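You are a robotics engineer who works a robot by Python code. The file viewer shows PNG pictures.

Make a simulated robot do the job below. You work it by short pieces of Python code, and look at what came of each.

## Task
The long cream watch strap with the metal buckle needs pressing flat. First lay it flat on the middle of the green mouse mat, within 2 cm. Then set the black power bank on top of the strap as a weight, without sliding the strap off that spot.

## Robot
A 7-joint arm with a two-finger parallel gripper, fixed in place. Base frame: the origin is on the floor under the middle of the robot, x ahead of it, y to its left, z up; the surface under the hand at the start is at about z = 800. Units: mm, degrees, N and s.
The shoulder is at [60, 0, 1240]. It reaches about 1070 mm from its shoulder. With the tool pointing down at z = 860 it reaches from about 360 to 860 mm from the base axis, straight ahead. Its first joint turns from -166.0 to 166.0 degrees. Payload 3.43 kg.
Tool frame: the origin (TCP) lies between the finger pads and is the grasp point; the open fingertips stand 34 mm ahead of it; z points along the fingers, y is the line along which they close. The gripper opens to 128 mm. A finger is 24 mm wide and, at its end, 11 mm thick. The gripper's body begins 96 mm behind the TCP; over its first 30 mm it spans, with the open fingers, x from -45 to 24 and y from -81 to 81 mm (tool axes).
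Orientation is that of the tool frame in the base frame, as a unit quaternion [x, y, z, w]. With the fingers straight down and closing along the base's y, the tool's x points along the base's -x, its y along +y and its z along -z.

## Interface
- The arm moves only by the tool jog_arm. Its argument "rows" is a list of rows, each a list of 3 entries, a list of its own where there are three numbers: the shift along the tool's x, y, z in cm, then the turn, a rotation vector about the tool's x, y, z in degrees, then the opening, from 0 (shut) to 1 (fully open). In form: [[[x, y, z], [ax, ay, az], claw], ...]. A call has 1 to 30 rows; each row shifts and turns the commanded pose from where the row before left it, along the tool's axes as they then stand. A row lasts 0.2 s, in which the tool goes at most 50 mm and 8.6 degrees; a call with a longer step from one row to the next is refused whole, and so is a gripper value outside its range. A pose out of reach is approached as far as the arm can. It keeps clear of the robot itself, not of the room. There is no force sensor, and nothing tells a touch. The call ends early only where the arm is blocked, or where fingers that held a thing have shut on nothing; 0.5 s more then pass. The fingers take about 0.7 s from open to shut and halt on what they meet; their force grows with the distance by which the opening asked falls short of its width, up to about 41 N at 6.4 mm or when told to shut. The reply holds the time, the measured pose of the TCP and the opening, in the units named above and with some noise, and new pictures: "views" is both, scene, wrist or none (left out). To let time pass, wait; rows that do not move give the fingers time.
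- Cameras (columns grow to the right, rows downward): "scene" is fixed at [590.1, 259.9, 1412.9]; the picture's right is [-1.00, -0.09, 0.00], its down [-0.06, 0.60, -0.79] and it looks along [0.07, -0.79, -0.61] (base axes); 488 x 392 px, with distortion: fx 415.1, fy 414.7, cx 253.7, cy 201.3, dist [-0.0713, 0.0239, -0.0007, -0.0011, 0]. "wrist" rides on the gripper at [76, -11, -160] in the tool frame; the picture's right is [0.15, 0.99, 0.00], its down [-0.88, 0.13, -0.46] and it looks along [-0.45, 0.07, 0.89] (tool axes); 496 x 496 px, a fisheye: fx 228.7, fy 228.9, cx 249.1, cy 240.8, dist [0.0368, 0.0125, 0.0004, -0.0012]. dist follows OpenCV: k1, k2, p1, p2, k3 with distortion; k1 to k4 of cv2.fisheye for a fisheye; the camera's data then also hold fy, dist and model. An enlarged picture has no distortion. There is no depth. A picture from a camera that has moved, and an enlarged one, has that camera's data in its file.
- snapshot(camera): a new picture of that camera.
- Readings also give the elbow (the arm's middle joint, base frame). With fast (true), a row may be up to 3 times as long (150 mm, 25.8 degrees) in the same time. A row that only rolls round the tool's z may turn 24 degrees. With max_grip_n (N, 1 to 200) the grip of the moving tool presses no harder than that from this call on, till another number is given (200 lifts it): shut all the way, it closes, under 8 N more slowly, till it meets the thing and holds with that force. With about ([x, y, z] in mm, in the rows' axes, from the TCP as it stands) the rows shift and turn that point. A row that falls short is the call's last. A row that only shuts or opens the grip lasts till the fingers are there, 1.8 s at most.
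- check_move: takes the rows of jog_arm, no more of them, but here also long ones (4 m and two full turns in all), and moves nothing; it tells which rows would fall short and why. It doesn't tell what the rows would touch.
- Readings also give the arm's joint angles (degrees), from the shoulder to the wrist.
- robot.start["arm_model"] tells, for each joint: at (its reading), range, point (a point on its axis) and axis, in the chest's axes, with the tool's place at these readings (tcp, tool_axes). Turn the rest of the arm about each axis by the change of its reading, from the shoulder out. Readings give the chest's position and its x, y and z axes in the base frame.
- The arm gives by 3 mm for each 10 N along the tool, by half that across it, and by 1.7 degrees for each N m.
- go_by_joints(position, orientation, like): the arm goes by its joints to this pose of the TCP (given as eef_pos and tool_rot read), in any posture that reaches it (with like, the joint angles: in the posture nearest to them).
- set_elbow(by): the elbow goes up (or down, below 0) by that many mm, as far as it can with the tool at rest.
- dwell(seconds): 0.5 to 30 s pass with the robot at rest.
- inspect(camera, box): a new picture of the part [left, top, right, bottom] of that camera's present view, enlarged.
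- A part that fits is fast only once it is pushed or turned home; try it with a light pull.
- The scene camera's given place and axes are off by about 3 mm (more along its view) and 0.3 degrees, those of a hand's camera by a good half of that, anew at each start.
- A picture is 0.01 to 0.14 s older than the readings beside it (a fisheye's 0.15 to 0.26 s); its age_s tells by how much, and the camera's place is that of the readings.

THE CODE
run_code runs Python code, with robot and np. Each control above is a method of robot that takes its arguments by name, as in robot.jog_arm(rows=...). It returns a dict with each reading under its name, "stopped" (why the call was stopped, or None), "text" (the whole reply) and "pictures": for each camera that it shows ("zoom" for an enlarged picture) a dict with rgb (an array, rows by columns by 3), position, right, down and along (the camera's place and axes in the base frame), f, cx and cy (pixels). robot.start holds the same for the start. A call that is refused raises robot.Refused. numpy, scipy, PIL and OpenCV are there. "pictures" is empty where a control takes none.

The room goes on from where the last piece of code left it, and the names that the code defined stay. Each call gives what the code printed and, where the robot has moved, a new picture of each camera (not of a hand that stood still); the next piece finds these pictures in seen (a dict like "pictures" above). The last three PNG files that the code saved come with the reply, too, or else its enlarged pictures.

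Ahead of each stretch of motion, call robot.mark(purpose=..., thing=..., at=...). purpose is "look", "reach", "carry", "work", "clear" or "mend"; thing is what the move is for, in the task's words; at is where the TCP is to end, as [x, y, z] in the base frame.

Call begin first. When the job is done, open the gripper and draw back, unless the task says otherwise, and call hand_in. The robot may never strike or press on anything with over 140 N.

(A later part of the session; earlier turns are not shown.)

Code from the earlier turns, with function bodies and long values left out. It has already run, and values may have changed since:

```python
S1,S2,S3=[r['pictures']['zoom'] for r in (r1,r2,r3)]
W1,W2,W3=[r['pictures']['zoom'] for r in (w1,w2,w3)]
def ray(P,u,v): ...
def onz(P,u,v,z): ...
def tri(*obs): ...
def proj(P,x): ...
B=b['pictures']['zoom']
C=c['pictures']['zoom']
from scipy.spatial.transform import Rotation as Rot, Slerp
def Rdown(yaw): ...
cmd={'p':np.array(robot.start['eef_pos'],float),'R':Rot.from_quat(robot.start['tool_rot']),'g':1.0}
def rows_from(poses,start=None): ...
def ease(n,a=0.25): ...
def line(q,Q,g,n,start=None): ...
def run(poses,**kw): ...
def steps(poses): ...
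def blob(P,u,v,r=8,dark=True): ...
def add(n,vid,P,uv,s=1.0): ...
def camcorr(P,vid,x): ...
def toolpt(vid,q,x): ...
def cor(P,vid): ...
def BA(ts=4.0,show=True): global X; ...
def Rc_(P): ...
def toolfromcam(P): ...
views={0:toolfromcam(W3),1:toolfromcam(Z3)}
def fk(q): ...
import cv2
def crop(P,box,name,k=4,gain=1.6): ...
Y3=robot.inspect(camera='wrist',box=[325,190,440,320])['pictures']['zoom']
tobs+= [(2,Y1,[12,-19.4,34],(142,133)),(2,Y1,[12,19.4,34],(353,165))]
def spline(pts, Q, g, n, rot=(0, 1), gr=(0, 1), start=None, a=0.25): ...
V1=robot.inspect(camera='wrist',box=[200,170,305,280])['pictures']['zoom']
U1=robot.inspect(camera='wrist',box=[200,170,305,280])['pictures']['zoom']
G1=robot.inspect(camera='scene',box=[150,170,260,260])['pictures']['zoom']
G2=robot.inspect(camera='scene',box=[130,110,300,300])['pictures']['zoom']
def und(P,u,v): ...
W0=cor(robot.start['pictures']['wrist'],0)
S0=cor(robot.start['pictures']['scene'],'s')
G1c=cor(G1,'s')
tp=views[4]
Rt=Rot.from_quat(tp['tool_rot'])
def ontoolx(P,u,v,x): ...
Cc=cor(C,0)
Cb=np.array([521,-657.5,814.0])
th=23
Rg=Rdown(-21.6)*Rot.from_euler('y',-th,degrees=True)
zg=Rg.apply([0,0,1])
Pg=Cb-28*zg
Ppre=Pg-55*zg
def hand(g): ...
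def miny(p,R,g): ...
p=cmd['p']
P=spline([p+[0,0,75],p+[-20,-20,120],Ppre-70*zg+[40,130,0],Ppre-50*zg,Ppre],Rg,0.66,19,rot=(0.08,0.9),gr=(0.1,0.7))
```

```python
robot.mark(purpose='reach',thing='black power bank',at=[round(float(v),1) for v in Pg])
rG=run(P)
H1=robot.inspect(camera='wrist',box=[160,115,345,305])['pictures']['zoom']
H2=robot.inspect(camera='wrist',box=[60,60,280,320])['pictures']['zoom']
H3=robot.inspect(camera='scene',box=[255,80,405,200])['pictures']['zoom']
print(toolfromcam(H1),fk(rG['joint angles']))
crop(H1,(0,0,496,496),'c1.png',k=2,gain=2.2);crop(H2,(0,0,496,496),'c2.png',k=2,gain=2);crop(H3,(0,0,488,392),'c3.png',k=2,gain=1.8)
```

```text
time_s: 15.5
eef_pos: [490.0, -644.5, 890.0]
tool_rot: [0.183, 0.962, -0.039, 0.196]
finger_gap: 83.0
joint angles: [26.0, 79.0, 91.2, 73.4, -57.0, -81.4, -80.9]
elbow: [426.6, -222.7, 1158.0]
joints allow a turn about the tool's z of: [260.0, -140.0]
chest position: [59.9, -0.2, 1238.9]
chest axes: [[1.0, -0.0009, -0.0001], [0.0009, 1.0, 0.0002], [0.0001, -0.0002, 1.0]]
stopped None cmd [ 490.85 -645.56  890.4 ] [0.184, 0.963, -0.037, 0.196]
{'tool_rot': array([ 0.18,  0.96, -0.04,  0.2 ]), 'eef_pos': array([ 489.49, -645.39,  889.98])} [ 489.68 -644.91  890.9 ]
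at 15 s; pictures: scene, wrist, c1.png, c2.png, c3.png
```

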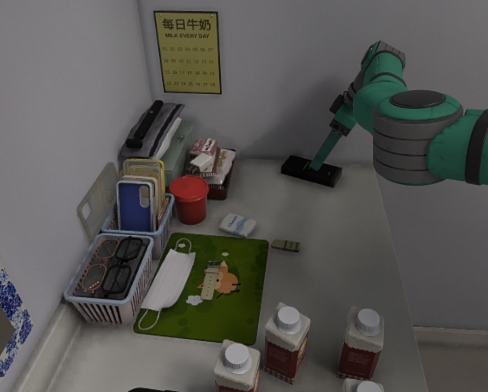

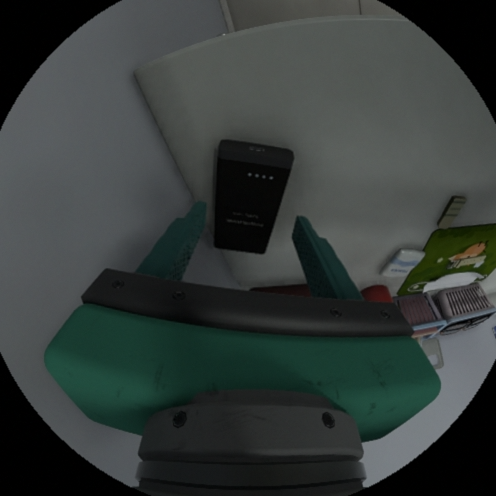

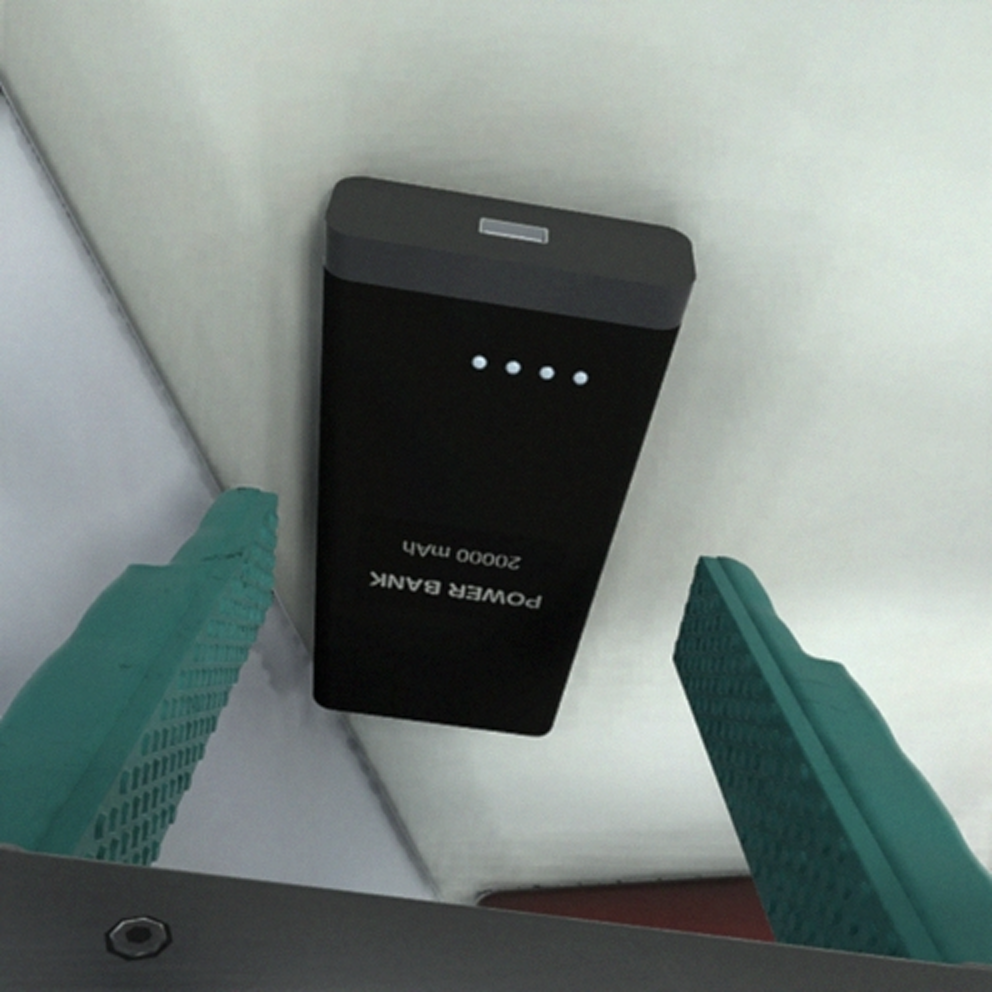

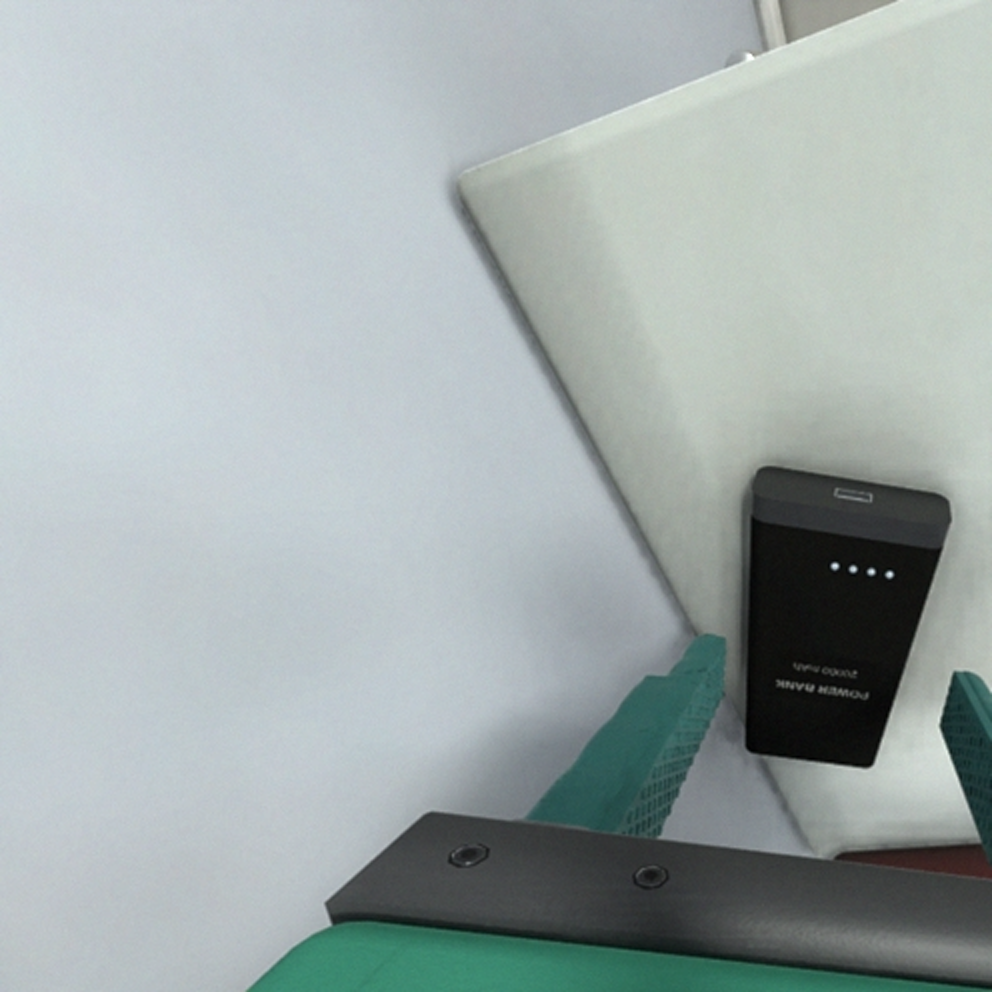

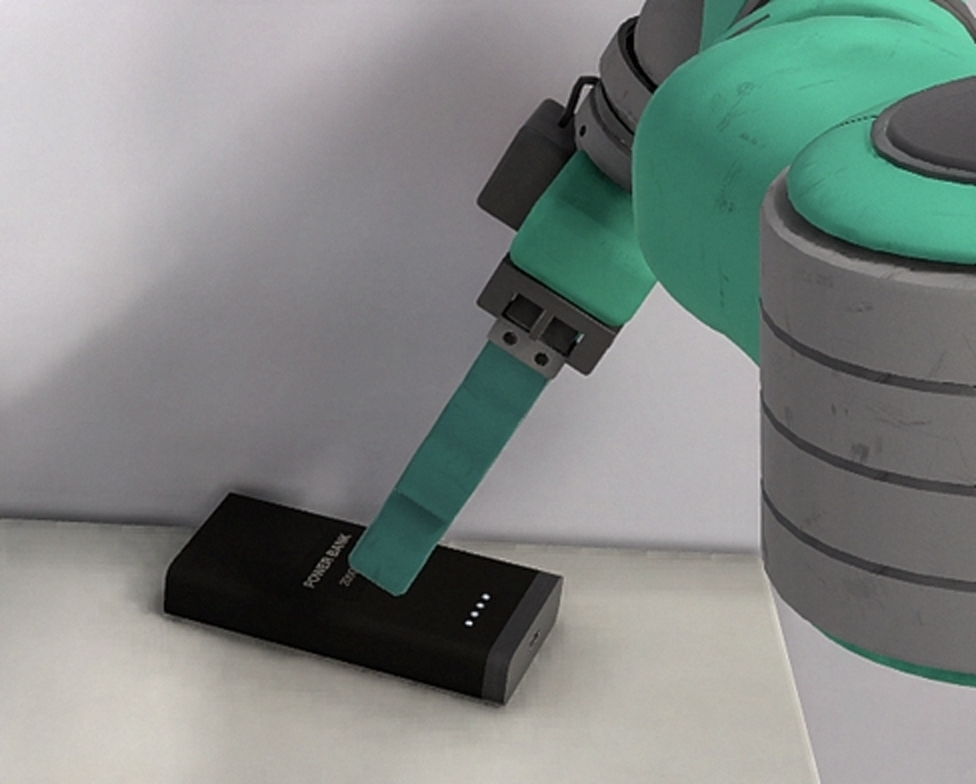

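```python
views[5]=toolfromcam(H1)
for i,p_ in enumerate([(479,362),(513,367),(547,373),(581,378)]): add('led%d'%i,5,H1,blob(H1,p_[0]/2,p_[1]/2,r=7,dark=False))
add('port',5,H1,(256.7,115));add('port',0,W2,(290.5,176.5));add('port','s',S3,(386.5,240),1.5)
tobs+=[(5,H1,[12,-41.8,34],(138.5,246.5)),(5,H1,[12,41.8,34],(349.5,278)),(5,H1,[-12,41.8,34],(336.5,329))]
BA()
H1c=cor(H1,5);zt=X['led0'][2]-0.3
e={}
for n,p_,dz in[('nl',(326,222),-7),('nr',(695,275),-7),('fl',(313,695),-6),('fr',(553,728),-6),('ntl',(345,238),0),('ntr',(672,289),0),('ftl',(330,708),0),('ftr',(540,737),0)]:
    e[n]=onz(H1c,p_[0]/2-.25,p_[1]/2-.25,zt+dz);print(n,e[n])
cn=(e['nl']+e['nr'])/2;cf=(e['fl']+e['fr'])/2
print('centre',(cn+cf)/2,'len',np.linalg.norm(cf-cn),'w',np.linalg.norm(e['nl']-e['nr']),np.linalg.norm(e['fl']-e['fr']),'ang',np.degrees(np.arctan2(*(cf-cn)[[1,0]])))
for z in(797,799,801):print('bottom edge',onz(H1c,260,100,z))
print('wall',[onz(H1c,*p_,799) for p_ in[(2,42),(108,242),(218,446)]])
M1=robot.inspect(camera='scene',box=[135,225,275,345])['pictures']['zoom']
M2=robot.inspect(camera='scene',box=[160,245,250,317])['pictures']['zoom']
```

```text
cost 23.03046446214557 113
s [-2.98, -2.21, -2.66, 0.26, -0.09, 0.01] [1.98 1.88 2.31 0.15 0.16 0.11]
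h [2.48, -0.99, -3.35, 0.35, 0.13, -0.08] [0.56 0.5  0.79 0.11 0.12 0.09]
0 [-0.24, 0.04, 0.34, -0.09, 0.04, 0.08] [0.43 0.45 0.45 0.09 0.09 0.08]
1 [0.18, -0.56, 0.12, -0.05, -0.01, -0.01] [0.32 0.3  0.39 0.09 0.09 0.08]
2 [0.72, -1.16, 0.25, -0.03, -0.0, -0.06] [0.31 0.28 0.38 0.1  0.09 0.08]
3 [-0.14, 0.94, -0.13, 0.03, 0.0, -0.01] [0.35 0.33 0.48 0.1  0.1  0.1 ]
4 [0.1, 0.27, -0.14, 0.01, -0.0, 0.01] [0.34 0.33 0.45 0.1  0.1  0.1 ]
5 [-0.54, 0.51, -0.39, 0.02, 0.02, -0.0] [0.47 0.48 0.48 0.1  0.1  0.1 ]
cap1 [460.6, -111.46, 927.73] [1.77 2.08 2.49]
cap2 [472.99, -1.34, 929.26] [1.71 1.88 2.3 ]
fl [743.46, -221.54, 800.3] [0.47 0.47 1.08]
fl2 [704.02, -345.04, 800.7] [0.62 0.92 1.36]
ft1 [665.36, -267.16, 800.61] [0.47 0.51 1.03]
ft2 [665.79, -250.26, 800.64] [0.48 0.53 1.1 ]
h0 [569.07, -284.82, 801.55] [0.37 0.46 0.85]
h1 [569.07, -275.82, 801.57] [0.38 0.45 0.86]
h2 [569.04, -266.84, 801.58] [0.38 0.45 0.87]
h3 [569.06, -257.92, 801.57] [0.38 0.44 0.88]
h4 [569.07, -248.92, 801.57] [0.38 0.44 0.89]
h5 [569.09, -239.97, 801.54] [0.38 0.44 0.9 ]
k0 [721.68, -278.01, 803.52] [0.45 0.95 1.69]
k1 [721.65, -268.86, 803.67] [0.45 0.84 1.6 ]
k2 [721.79, -259.99, 803.37] [0.45 0.76 1.52]
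k3 [721.7, -250.78, 803.75] [0.45 0.69 1.45]
k4 [721.88, -241.89, 803.55] [0.45 0.63 1.39]
k5 [721.89, -232.9, 803.49] [0.45 0.59 1.33]
led0 [474.9, -646.29, 821.43] [0.81 0.78 1.27]
led1 [477.47, -639.77, 821.43] [0.8  0.75 1.24]
led2 [480.02, -633.18, 821.49] [0.79 0.72 1.21]
led3 [482.59, -626.66, 821.48] [0.78 0.7  1.19]
nose [708.12, -272.81, 800.19] [0.47 0.56 1.1 ]
port [455.0, -635.14, 809.37] [0.78 0.76 1.36]
tail [703.38, -327.07, 800.35] [0.49 0.78 1.23]
finger res [ 0.46  2.64  2.14 -0.02 -3.89  1.99 -2.95 -1.68  3.49  1.08 -4.   -1.79
  1.7  -0.24 -5.15 -2.84  0.36  0.32 -0.4  -0.9  -1.3   1.56  4.87 -1.58
  3.38 -0.14]
nl [ 443.66 -669.63  814.13]
nr [ 469.01 -601.75  814.13]
fl [ 579.82 -723.49  815.13]
fr [ 606.94 -655.92  815.13]
ntl [ 444.26 -664.88  821.13]
ntr [ 467.   -606.39  821.13]
ftl [ 579.54 -717.    821.13]
ftr [ 602.96 -658.98  821.13]
centre [ 524.86 -662.7   814.63] len 147.31647335581636 w 72.4664887016955 72.8151442690513 ang -21.50978366704507
bottom edge [ 455.27 -634.43  797.  ]
bottom edge [ 454.36 -634.16  799.  ]
bottom edge [ 453.44 -633.89  801.  ]
wall [array([ 411.64, -726.22,  799.  ]), array([ 511.05, -727.37,  799.  ]), array([ 730.24, -728.33,  799.  ])]
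at 15 s; pictures: 060_zoom.png, 061_zoom.png
```

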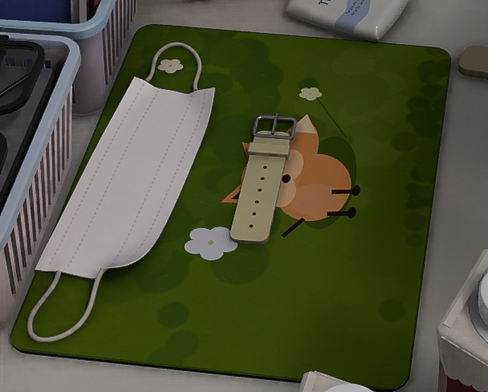

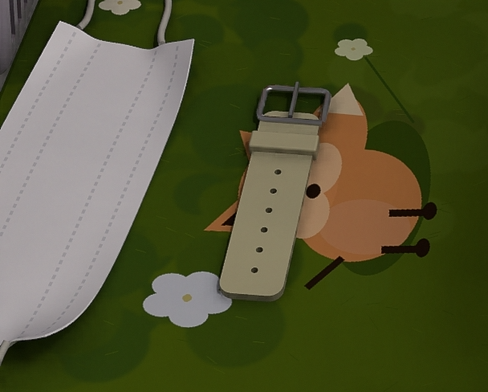

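```python
Pg2=np.array([514.8,-658.8,839.8])
P=spline([Pg2-40*zg,Pg2-20*zg,Pg2],Rg,0.66,6)
rH=run(P)
I1=robot.inspect(camera='wrist',box=[150,100,355,310])['pictures']['zoom']
I3=robot.inspect(camera='scene',box=[270,130,360,202])['pictures']['zoom']
print(toolfromcam(I1))
crop(I1,(0,0,496,496),'c1.png',k=2,gain=2.2);crop(I3,(0,0,488,392),'c3.png',k=2,gain=1.8)
```

```text
time_s: 16.9
eef_pos: [515.2, -658.6, 838.1]
tool_rot: [0.183, 0.963, -0.037, 0.196]
finger_gap: 83.0
joint angles: [29.1, 76.0, 92.5, 63.5, -55.9, -75.3, -76.8]
elbow: [409.4, -239.4, 1135.5]
joints allow a turn about the tool's z of: [250.0, -130.0]
chest position: [60.0, -0.1, 1238.9]
chest axes: [[1.0, -0.0002, 0.0001], [0.0002, 1.0, 0.0001], [-0.0001, -0.0001, 1.0]]
stopped None cmd [ 514.8 -658.8  839.8] [0.184, 0.963, -0.037, 0.196]
{'tool_rot': array([ 0.18,  0.96, -0.04,  0.2 ]), 'eef_pos': array([ 515.04, -658.78,  838.1 ])}
at 17 s; pictures: scene, wrist, c1.png, c3.png
```

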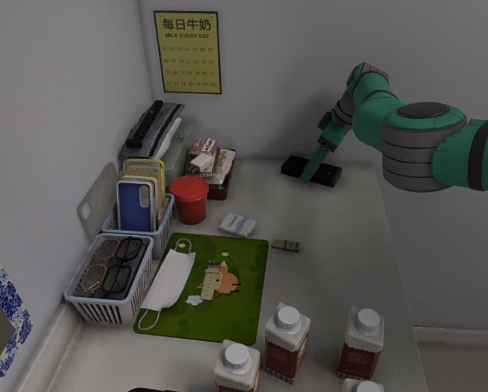

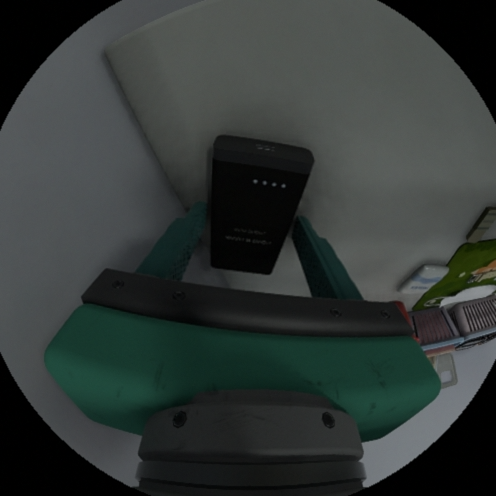

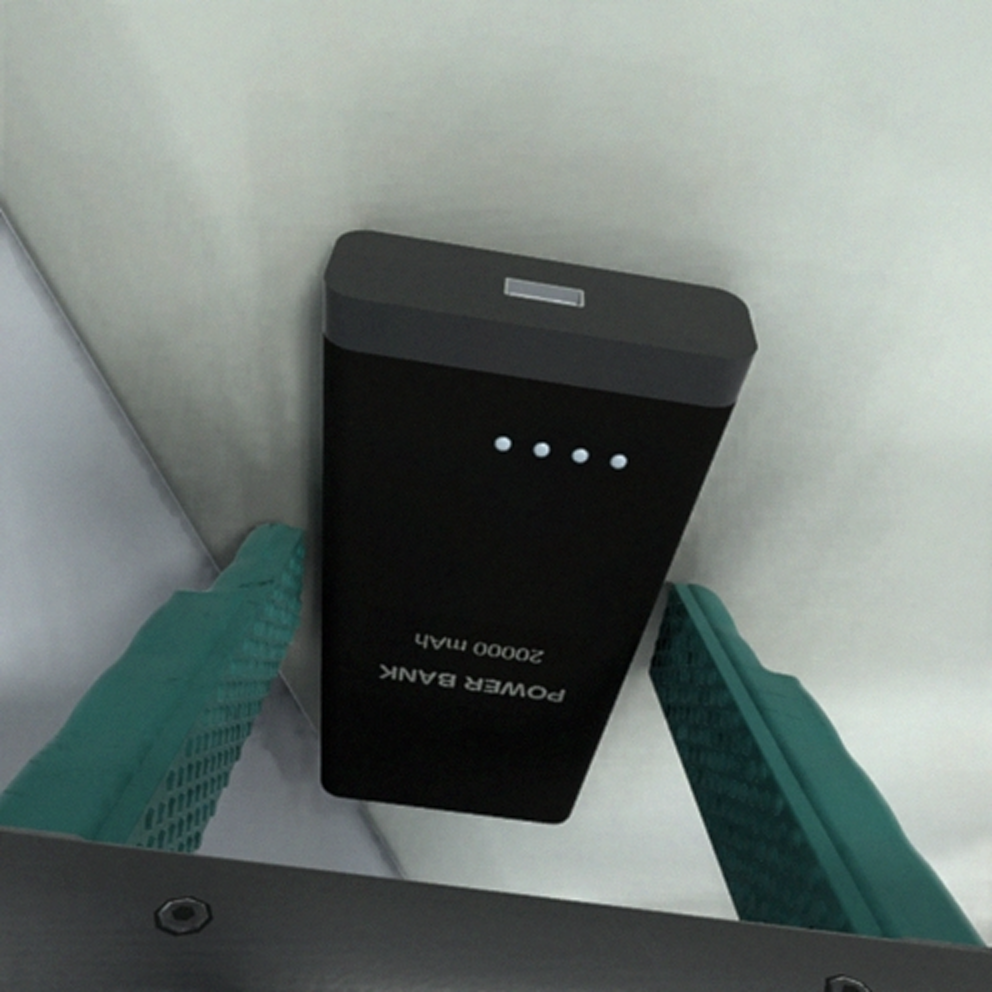

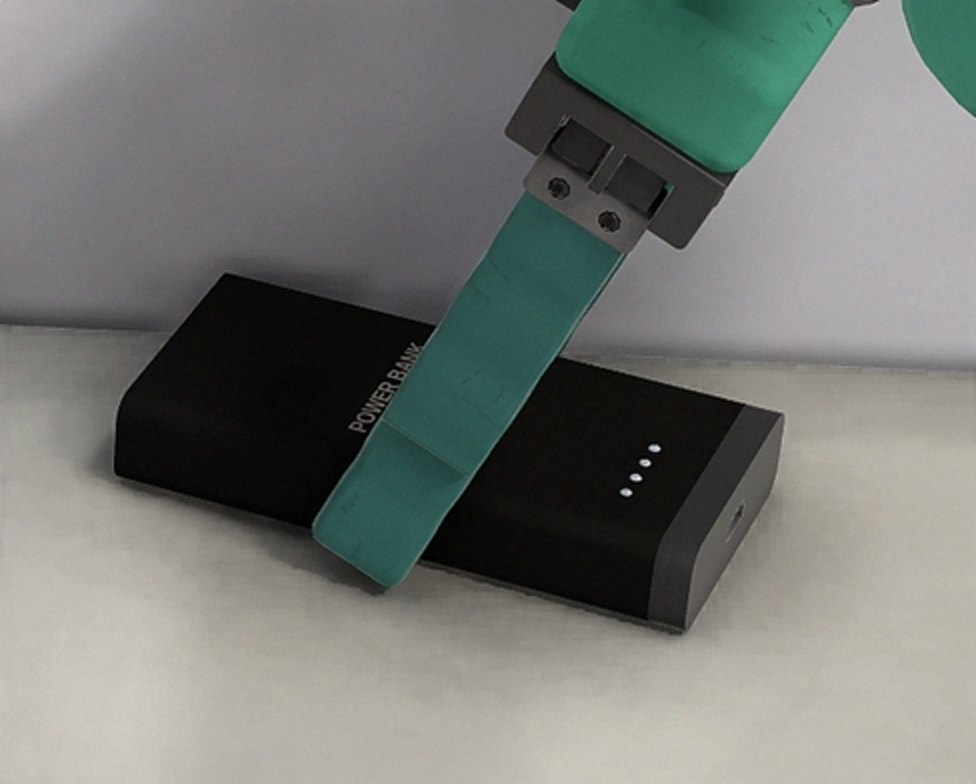

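```python
rI=run([(cmd['p'].copy(),cmd['R'],0.0)],max_grip_n=40)
J1=robot.inspect(camera='wrist',box=[150,100,355,310])['pictures']['zoom']
views[6]=toolfromcam(J1);print(views[6])
# bank centre in tool frame (commanded frame)
cb_t=Rg.inv().apply(np.array([524.5,-662.6,809.4])-np.array([515.0,-658.8,838.2]));cb_t[1]=0;print(cb_t)
Rp=Rdown(-90)*Rot.from_euler('y',-(th+1.3),degrees=True)
print('bank axis u at place',(Rp*Rg.inv()).apply([-0.93,0.368,0]))
Cp=np.array([721.6,-269.0,800.2+5+11.8]);Pp=Cp-Rp.apply(cb_t);print(Pp)
p=cmd['p'];Ph=Pp+[0,0,22]
P=spline([p+[0,8,70],p+[0,50,115],Ph+[-130,-90,110],Ph+[0,0,70],Ph],Rp,0,24,rot=(0.15,0.88))
print(steps(P),robot.check_move(rows=rows_from(P+[(Pp,Rp,0)]))['text'])
u_=np.array([-0.93,0.368,0]);v_=np.array([0.368,0.93,0])
bc=np.array([cb_t+Rg.inv().apply(a_*74*u_+b_*36*v_+[0,0,-12]) for a_ in(-1,1) for b_ in(-1,1)])
for x in P:
    w=x[0]+x[1].apply(bc);print(x[0],w.min(0),w.max(0)[:2],miny(x[0],x[1],.56)[0],'cam',x[0]+x[1].apply([95,-28,-150]))
```

```text
time_s: 18.2
eef_pos: [515.8, -658.1, 838.3]
tool_rot: [0.183, 0.963, -0.038, 0.196]
finger_gap: 71.8
joint angles: [29.1, 76.0, 92.4, 63.5, -55.8, -75.3, -76.7]
elbow: [409.4, -239.4, 1135.5]
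joints allow a turn about the tool's z of: [250.0, -130.0]
chest position: [59.6, 0.0, 1238.9]
chest axes: [[1.0, 0.0012, 0.0], [-0.0012, 1.0, 0.0001], [0.0, -0.0001, 1.0]]
stopped None cmd [ 514.8 -658.8  839.8] [0.184, 0.963, -0.037, 0.196]
{'tool_rot': array([ 0.18,  0.96, -0.04,  0.2 ]), 'eef_pos': array([ 515.18, -658.18,  839.19])}
[ 1.83  0.   30.51]
bank axis u at place [-0.    1.   -0.02]
[ 721.6  -258.12  845.56]
(np.float64(29.707629225394058), np.float64(5.206305149393873)) every row is in reach
[ 514.8  -658.5   842.26] [ 442.25 -722.98  801.46] [ 606.38 -601.55] -720.4 cam [ 368.69 -630.77  943.21]
[ 514.82 -657.34  849.59] [ 442.26 -721.82  808.79] [ 606.4  -600.39] -719.2 cam [ 368.71 -629.61  950.55]
[ 515.   -654.28  861.58] [ 442.45 -718.76  820.78] [ 606.59 -597.33] -716.2 cam [ 368.9  -626.55  962.53]
[ 515.93 -647.06  877.26] [ 443.37 -711.54  836.46] [ 607.51 -590.12] -708.9 cam [ 369.82 -619.33  978.22]
[ 518.65 -633.04  894.27] [ 446.09 -697.52  853.47] [ 610.23 -576.1 ] -694.9 cam [ 372.54 -605.31  995.23]
[ 524.06 -611.49  909.91] [ 451.27 -677.74  869.07] [ 615.68 -553.33] -672.7 cam [ 378.73 -579.74 1010.81]
[ 531.79 -585.58  922.15] [ 458.61 -657.36  881.18] [ 623.08 -523.69] -644.4 cam [ 389.85 -540.62 1022.84]
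[ 540.88 -558.74  931.02] [ 467.91 -635.46  889.92] [ 631.07 -493.63] -614.7 cam [ 403.51 -500.92 1031.49]
[ 551.04 -531.59  937.51] [ 478.87 -612.63  896.27] [ 639.38 -463.8 ] -584.1 cam [ 419.38 -461.39 1037.74]
[ 562.12 -504.42  942.14] [ 491.34 -589.11  900.78] [ 647.87 -434.52] -555.2 cam [ 437.27 -422.41 1042.13]
[ 574.03 -477.38  945.24] [ 505.22 -565.03  903.75] [ 656.48 -405.95] -526.6 cam [ 457.04 -384.23 1044.97]
[ 586.74 -450.58  946.96] [ 520.47 -540.47  905.34] [ 665.21 -378.21] -497.9 cam [ 478.59 -347.05 1046.42]
[ 600.24 -424.12  947.36] [ 537.04 -515.51  905.63] [ 674.07 -351.41] -469.1 cam [ 501.83 -311.05 1046.55]
[ 614.52 -398.09  946.43] [ 554.91 -490.23  904.6 ] [ 683.1  -325.65] -440.4 cam [ 526.68 -276.4  1045.35]
[ 629.59 -372.6   944.08] [ 574.06 -464.73  902.14] [ 692.35 -301.02] -411.9 cam [ 553.06 -243.28 1042.72]
[ 645.46 -347.8   940.1 ] [ 594.46 -439.17  898.07] [ 701.88 -277.69] -383.8 cam [ 580.88 -211.93 1038.47]
[ 662.12 -323.94  934.15] [ 616.06 -413.8   892.04] [ 711.72 -255.88] -356.3 cam [ 610.04 -182.62 1032.25]
[ 679.48 -301.42  925.6 ] [ 638.73 -389.02  883.41] [ 721.85 -235.96] -329.8 cam [ 640.34 -155.8  1023.43]
[ 695.68 -282.62  914.46] [ 659.66 -367.78  872.22] [ 731.7  -219.78] -307.6 cam [ 667.68 -134.31 1012.08]
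[ 708.42 -269.54  901.77] [ 672.4  -354.69  859.53] [ 744.44 -206.69] -294.5 cam [ 680.42 -121.23  999.39]
[ 716.74 -261.98  888.66] [ 680.72 -347.14  846.42] [ 752.76 -199.14] -286.9 cam [ 688.74 -113.67  986.28]
[ 720.57 -258.88  877.35] [ 684.55 -344.03  835.12] [ 756.59 -196.03] -283.8 cam [ 692.57 -110.57  974.97]
[ 721.53 -258.16  870.03] [ 685.51 -343.32  827.8 ] [ 757.55 -195.32] -283.1 cam [ 693.53 -109.85  967.65]
[ 721.6  -258.12  867.56] [ 685.58 -343.27  825.32] [ 757.62 -195.27] -283.0 cam [ 693.6  -109.81  965.18]
at 18 s; pictures: scene, wrist, 067_zoom.png
```

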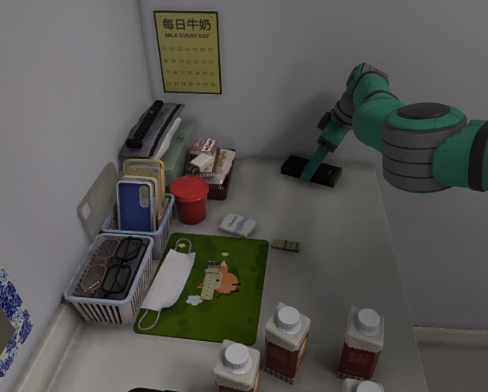

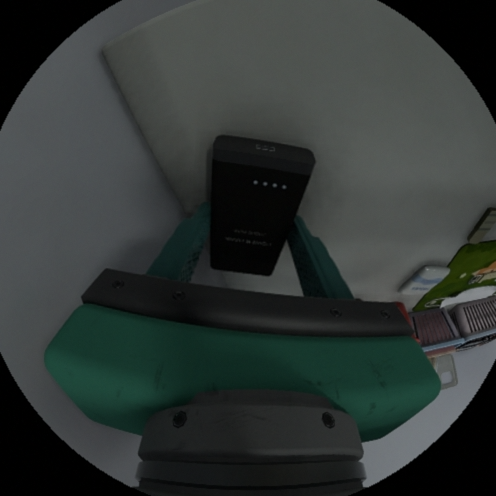

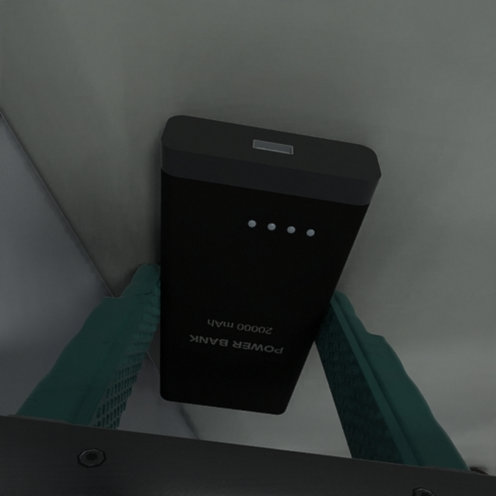

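```python
rim=tri((cor(C,0),222,328),(cor(B,'s'),128,385));print('basket rim',rim)
assert rim[0][2]<1000
P=spline([p+[0,14,70],p+[0,50,115],Ph+[-130,-90,110],Ph+[0,0,70],Ph],Rp,0,24,rot=(0.15,0.88))
robot.mark(purpose='carry',thing='black power bank',at=[round(float(v),1) for v in Pp])
rJ=run(P)
K1=robot.inspect(camera='wrist',box=[150,100,355,310])['pictures']['zoom']
K2=robot.inspect(camera='scene',box=[150,235,270,330])['pictures']['zoom']
views[7]=toolfromcam(K1);print(views[7])
crop(K1,(0,0,496,496),'c1.png',k=2,gain=2.2);crop(K2,(0,0,488,392),'c3.png',k=2,gain=1.8)
```

```text
basket rim (array([596.64,  31.36, 938.46]), [1.3, 1.3])
time_s: 23.6
eef_pos: [723.0, -257.2, 866.9]
tool_rot: [0.692, 0.692, -0.146, 0.148]
finger_gap: 71.8
joint angles: [-23.4, 75.5, 90.4, 76.4, -91.1, -67.2, 40.0]
elbow: [459.7, 129.6, 1129.1]
joints allow a turn about the tool's z of: [130.0, -210.0]
chest position: [59.9, 0.0, 1238.9]
chest axes: [[1.0, 0.0005, 0.0], [-0.0005, 1.0, 0.0], [0.0, 0.0, 1.0]]
stopped None cmd [ 721.6  -258.12  867.56] [0.691, 0.691, -0.149, 0.149]
{'tool_rot': array([ 0.69,  0.69, -0.15,  0.15]), 'eef_pos': array([ 721.56, -256.78,  866.96])}
at 24 s; pictures: scene, wrist, c1.png, c3.png
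```

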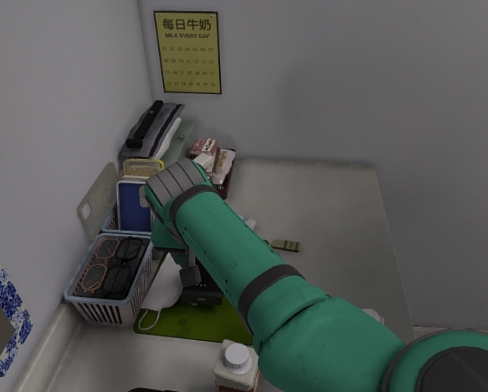

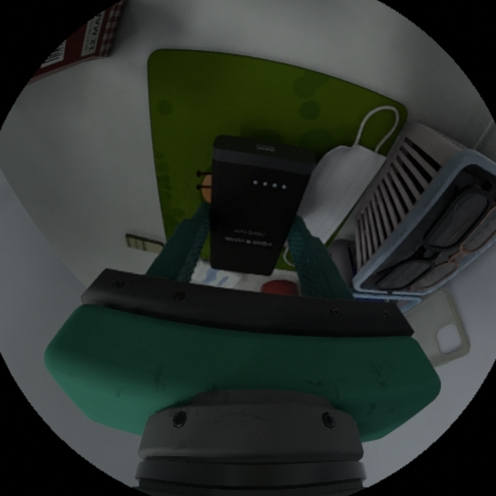

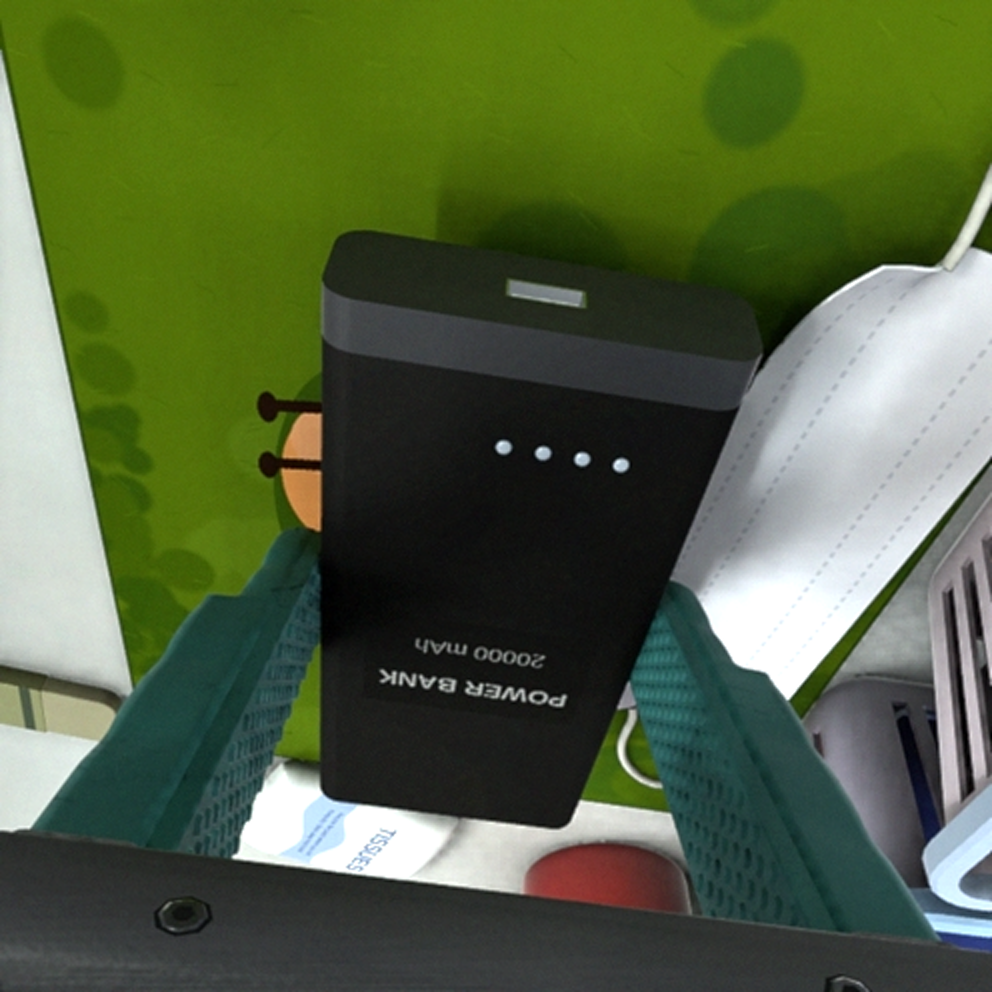

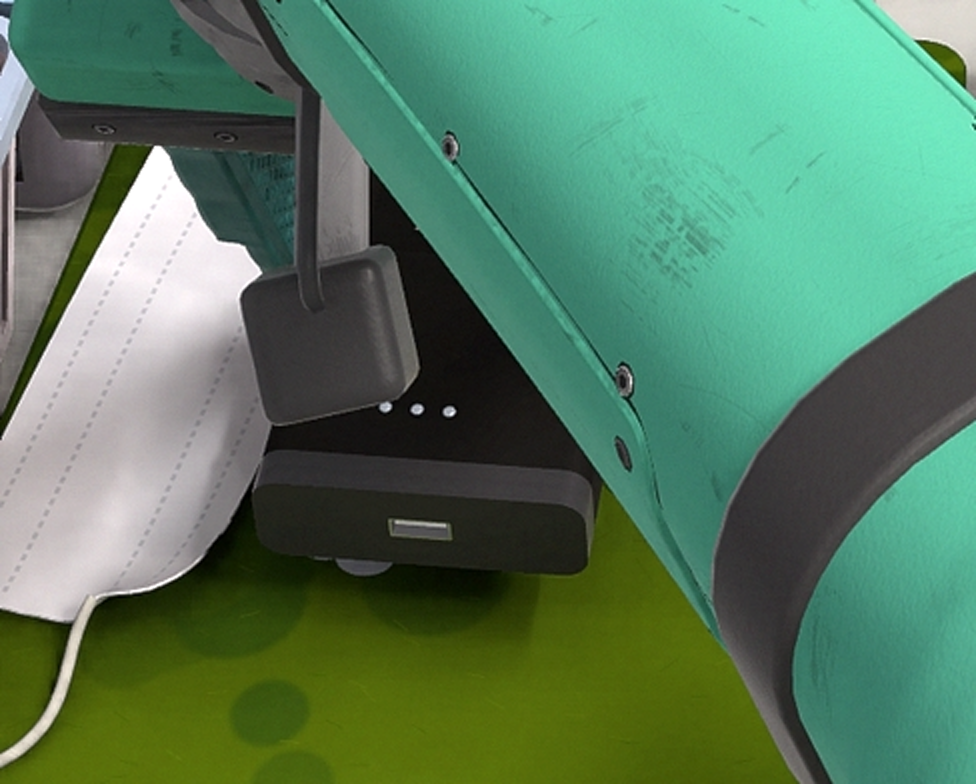

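```python
add('ft1',7,K1,(267.5/2-.25,464/2-.25));add('ft2',7,K1,(267/2-.25,406/2-.25))
for i,p_ in enumerate([(251.5,224),(271.5,227),(291,230),(310.5,232.5)]): add('led%d'%i,6,J1,blob(J1,*p_,r=7,dark=False),2)
for i,(a_,b_) in enumerate(zip([(504,447),(543,453),(582,459)],[(449,411),(417,409),(386,407)])):
    add('L%d'%i,7,K1,blob(K1,a_[0]/2,a_[1]/2,r=7,dark=False));add('L%d'%i,'s',K2,blob(K2,b_[0]/2,b_[1]/2,r=5,dark=False))
add('Port',7,K1,(273,146.2));add('Port','s',K2,(210,264.5))
BA(show=False)
for k in['L0','L1','L2','Port','led0','port','ft1','nose','k0','k5',6,7]:print(k,X[k])
def intool(vid,q):
    V=views[vid];return Rot.from_quat(V['tool_rot']).inv().apply(Rot.from_rotvec(X[vid][3:],degrees=True).inv().apply(q-V['eef_pos']-X[vid][:3]))
print('port predicted',toolpt(7,intool(6,X['port']),X),'centre',toolpt(7,intool(6,np.array([524.4,-662.4,809.4])),X))
V1c=cor(V1,3);Y3c=cor(Y3,2);M2c=cor(M2,'s')
for z in(801,804,807):
    print(z,[onz(V1c,*p_,z)[:2] for p_ in[(420,312),(455,242),(495,160)]],[onz(Y3c,*p_,z)[:2] for p_ in[(330,250),(380,180),(440,108)]])
U1c=cor(U1,4)
print('keeper',tri((U1c,168,323),(M2c,318,150)),tri((U1c,277,338),(M2c,249,145)),'pin',tri((U1c,204,451),(M2c,297,84)))
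```

```text
cost 25.732208906838576 129
finger res [ 0.65  2.48  2.37 -0.02 -4.43  2.03 -3.47 -1.46  3.51  1.16 -4.33 -1.61
  1.68 -0.15 -5.41 -2.68  0.42  0.34 -0.59 -0.81 -1.51  1.56  4.93 -1.06
  3.35  0.28]
L0 [ 718.32 -213.99  852.73]
L1 [ 725.12 -213.15  853.81]
L2 [ 731.8  -212.57  854.57]
Port [ 721.62 -192.98  838.77]
led0 [ 475.13 -645.97  822.28]
port [ 455.22 -634.89  810.15]
ft1 [ 665.24 -267.01  801.18]
nose [ 708.12 -272.71  800.5 ]
k0 [ 721.67 -277.88  803.85]
k5 [ 721.87 -232.79  803.77]
6 [-0.56 -0.06 -0.38 -0.01 -0.    0.01]
7 [ 0.1   0.04 -0.09  0.01 -0.01 -0.  ]
port predicted [ 721.6  -193.4   837.17] centre [ 721.53 -267.85  837.64]
801 [array([ 766.87, -282.89]), array([ 770.5 , -264.48]), array([ 774.23, -244.5 ])] [array([ 766.54, -286.63]), array([ 768.54, -258.78]), array([ 773.02, -232.69])]
804 [array([ 766.04, -281.52]), array([ 769.62, -263.37]), array([ 773.3 , -243.68])] [array([ 763.36, -285.24]), array([ 765.33, -257.81]), array([ 769.74, -232.12])]
807 [array([ 765.21, -280.14]), array([ 768.73, -262.26]), array([ 772.36, -242.86])] [array([ 760.18, -283.85]), array([ 762.12, -256.85]), array([ 766.46, -231.55])]
keeper (array([ 708.86, -287.22,  806.3 ]), [0.5, 0.5]) (array([ 733.43, -286.16,  807.94]), [0.1, 0.1]) pin (array([ 721.48, -318.56,  807.32]), [0.1, 0.1])
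at 24 s; pictures: none, as the robot has not moved
```

```python
q=cmd['p']+[0,-1.8,-21.3]
rK=run(spline([q+[0,0,14],q+[0,0,7],q],Rp,0,6,a=0.4))
L1=robot.inspect(camera='wrist',box=[150,100,355,310])['pictures']['zoom']
L2=robot.inspect(camera='scene',box=[160,270,245,338])['pictures']['zoom']
print(toolfromcam(L1))
crop(L1,(0,0,496,496),'c1.png',k=2,gain=2.2);crop(L2,(0,0,488,392),'c3.png',k=2,gain=2)
```

```text
time_s: 25.2
eef_pos: [721.3, -258.9, 848.0]
tool_rot: [0.69, 0.693, -0.147, 0.149]
finger_gap: 71.8
joint angles: [-23.0, 73.8, 90.7, 75.3, -90.0, -66.2, 40.8]
elbow: [462.6, 126.9, 1118.8]
joints allow a turn about the tool's z of: [130.0, -210.0]
chest position: [60.0, 0.1, 1238.9]
chest axes: [[1.0, 0.0003, 0.0001], [-0.0003, 1.0, 0.0], [-0.0001, 0.0, 1.0]]
stopped None cmd [ 721.6  -259.92  846.26] [0.691, 0.691, -0.149, 0.149]
{'tool_rot': array([ 0.69,  0.69, -0.15,  0.15]), 'eef_pos': array([ 723.05, -258.17,  846.52])}
at 25 s; pictures: scene, wrist, c1.png, c3.png
```

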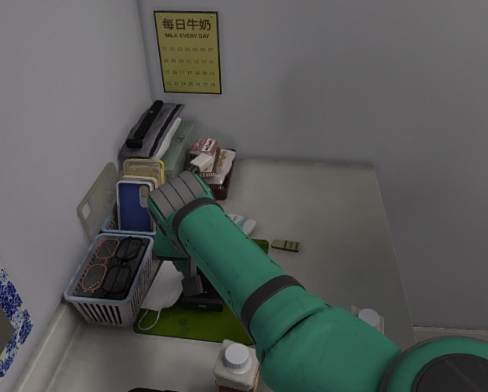

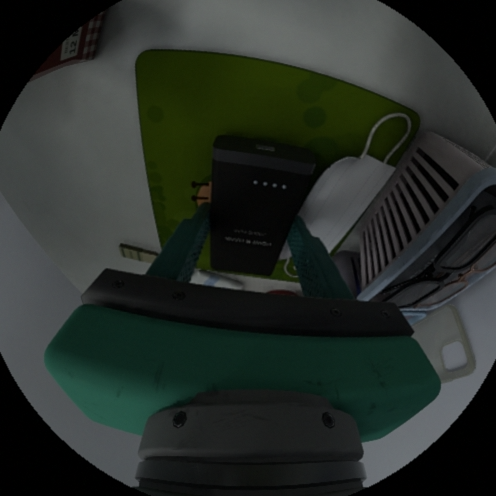

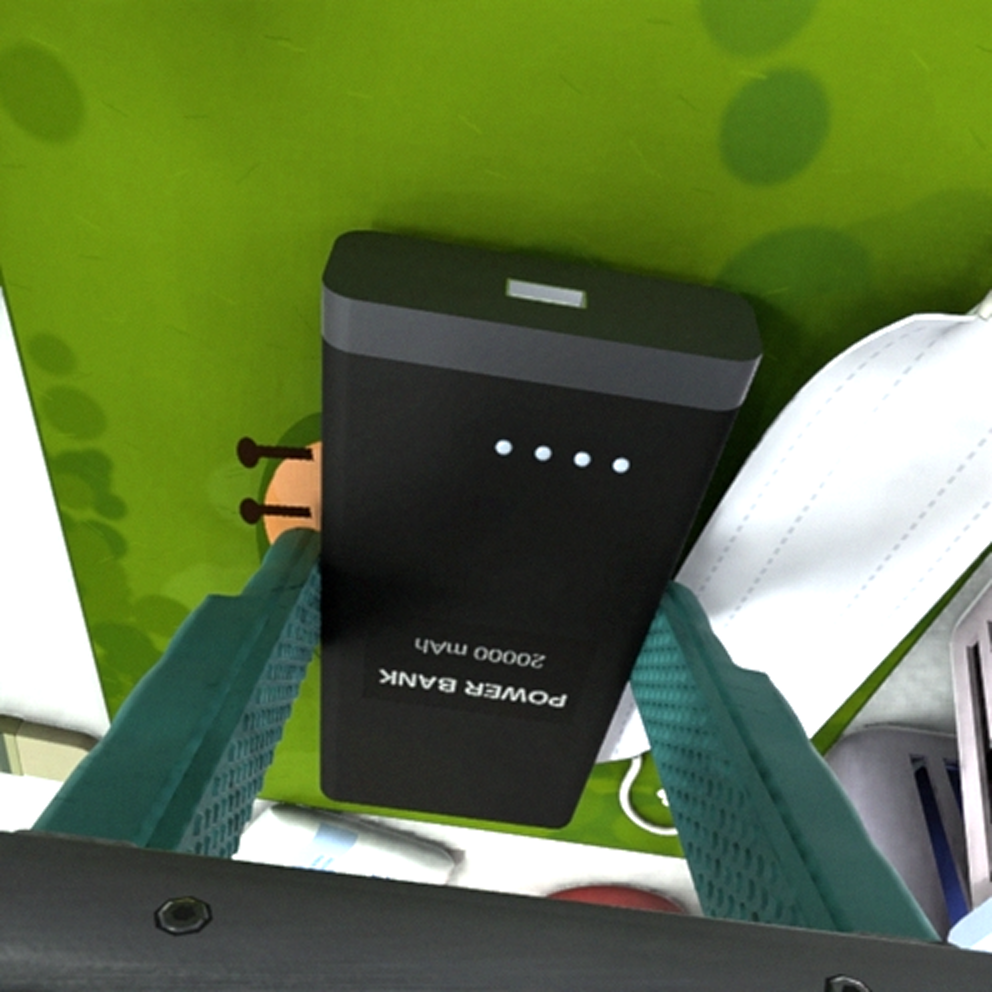

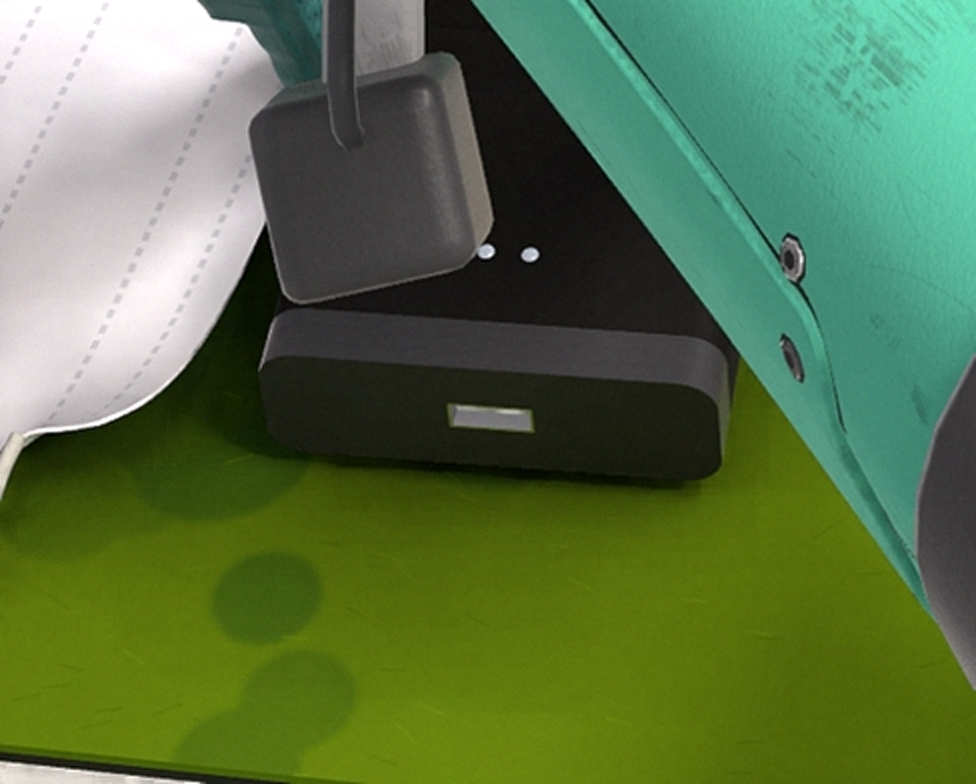

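```python
L2c=cor(L2,'s');K2c=cor(K2,'s')
def ony(P,u,v,y):
    o,d=ray(P,u,v);return o+d*(y-o[1])/d[1]
a0=ony(K2c,210,264.5,-193.2);a1=ony(L2c,245,208,-194.8);print(a0,a1,a1-a0)
assert a1[2]<819.5
robot.mark(purpose='clear',thing='black power bank',at=[640,-300,1010])
rL=run([(cmd['p'].copy(),cmd['R'],0.655)])
N1=robot.inspect(camera='wrist',box=[150,100,355,310])['pictures']['zoom']
N2=robot.inspect(camera='scene',box=[160,270,245,338])['pictures']['zoom']
print(toolfromcam(N1))
crop(N1,(0,0,496,496),'c1.png',k=2,gain=2.2);crop(N2,(0,0,488,392),'c3.png',k=2,gain=2)
```

```text
[ 721.64 -193.2   838.62] [ 721.61 -194.8   818.48] [ -0.03  -1.6  -20.15]
time_s: 26.1
eef_pos: [722.6, -259.9, 846.3]
tool_rot: [0.69, 0.693, -0.147, 0.149]
finger_gap: 83.5
joint angles: [-23.0, 73.8, 90.7, 75.1, -90.0, -66.3, 40.9]
elbow: [458.5, 126.1, 1116.1]
joints allow a turn about the tool's z of: [130.0, -210.0]
chest position: [59.4, 0.0, 1238.9]
chest axes: [[1.0, -0.0014, 0.0001], [0.0014, 1.0, 0.0], [-0.0001, 0.0, 1.0]]
stopped None cmd [ 721.6  -259.92  846.26] [0.691, 0.691, -0.149, 0.149]
{'tool_rot': array([ 0.69,  0.69, -0.15,  0.15]), 'eef_pos': array([ 721.44, -259.36,  846.62])}
at 26 s; pictures: scene, wrist, c1.png, c3.png
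```

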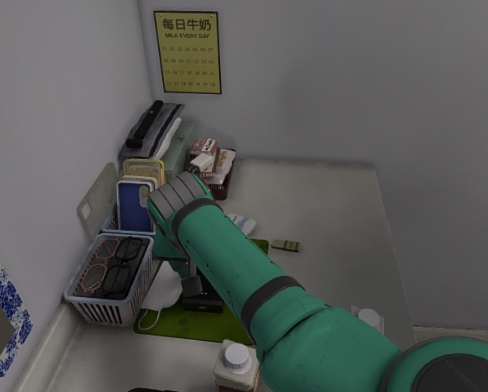

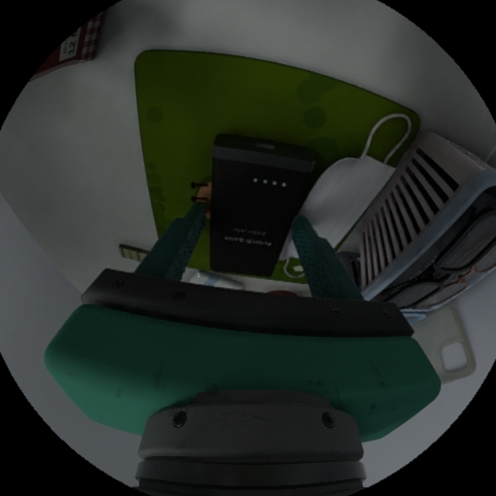

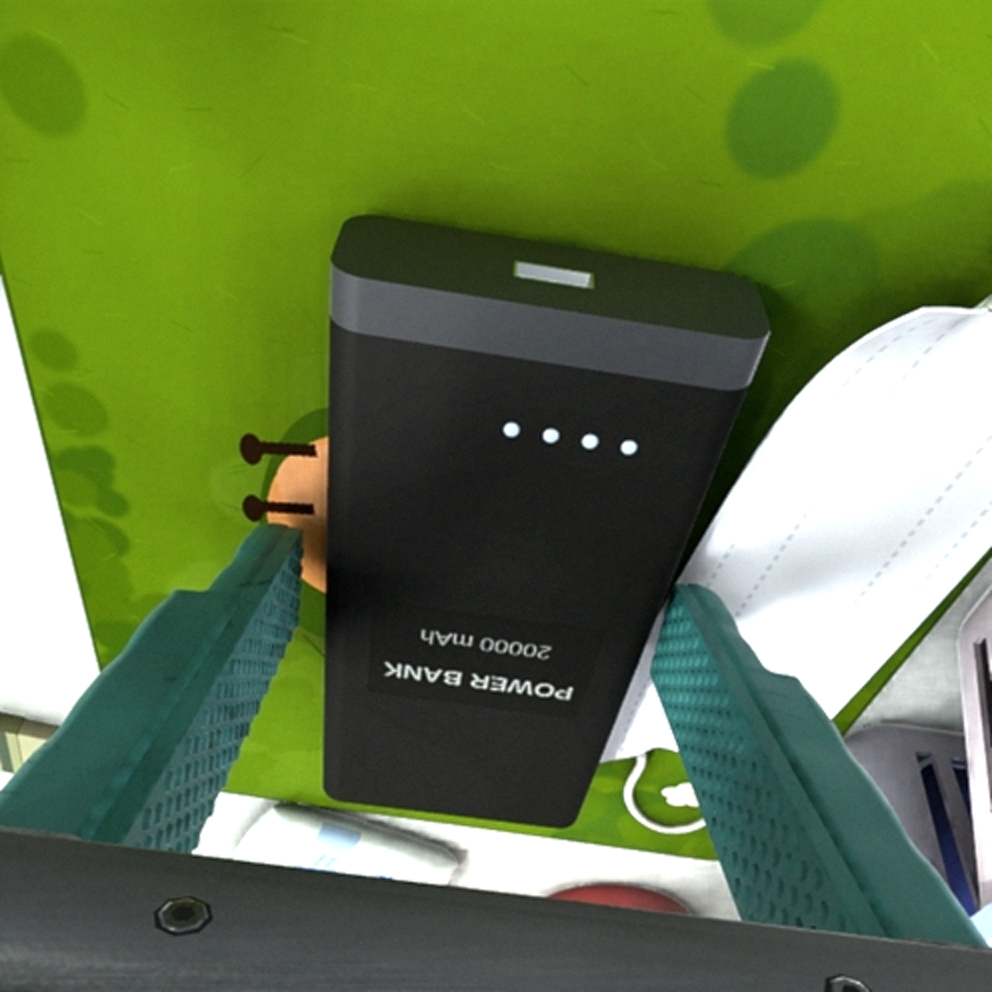

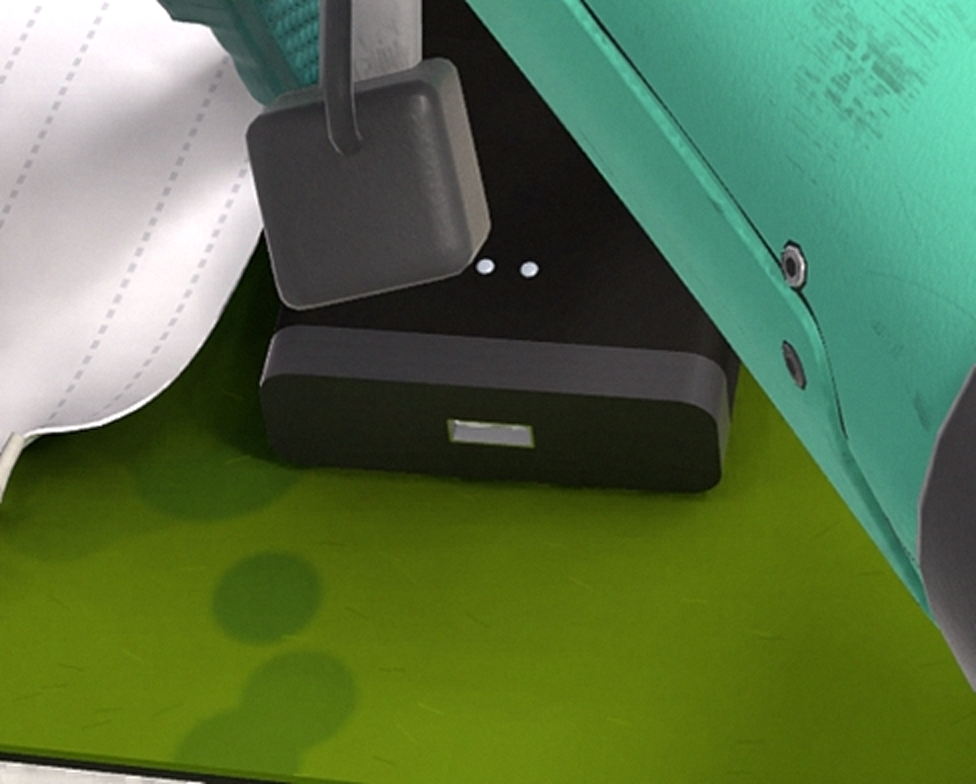

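```python
p=cmd['p'];E=np.array([640,-300,1010.])
P=spline([p+[0,4,70],p+[0,4,110],E],Rp,1.0,11,gr=(0.3,0.9))
print(steps(P),robot.check_move(rows=rows_from(P))['text'])
rM=run(P)
O1=robot.inspect(camera='scene',box=[125,205,325,365])['pictures']['zoom']
O2=robot.inspect(camera='scene',box=[155,238,260,322])['pictures']['zoom']
views[8]=toolfromcam(robot.snapshot(camera='wrist')['pictures']['wrist']);X[8]=np.zeros(6)
O3=robot.inspect(camera='wrist',box=[250,70,390,210])['pictures']['zoom']
crop(O1,(0,0,488,392),'c1.png',k=2,gain=1.6);crop(O2,(0,0,488,392),'c2.png',k=2,gain=2);crop(O3,(0,0,496,496),'c3.png',k=2,gain=2)
```

```text
(np.float64(24.47723210217539), np.float64(0.0)) every row is in reach
time_s: 28.9
eef_pos: [641.6, -299.0, 1008.1]
tool_rot: [0.691, 0.692, -0.145, 0.15]
finger_gap: 127.7
joint angles: [-25.4, 85.3, 85.4, 95.4, -93.9, -72.4, 21.2]
elbow: [469.2, 148.2, 1207.2]
joints allow a turn about the tool's z of: [150.0, -210.0]
chest position: [59.9, 0.0, 1238.9]
chest axes: [[1.0, -0.0001, 0.0], [0.0001, 1.0, 0.0], [0.0, 0.0, 1.0]]
stopped None cmd [ 640. -300. 1010.] [0.691, 0.691, -0.149, 0.149]
at 29 s; pictures: scene, wrist, c1.png, c2.png, c3.png
```

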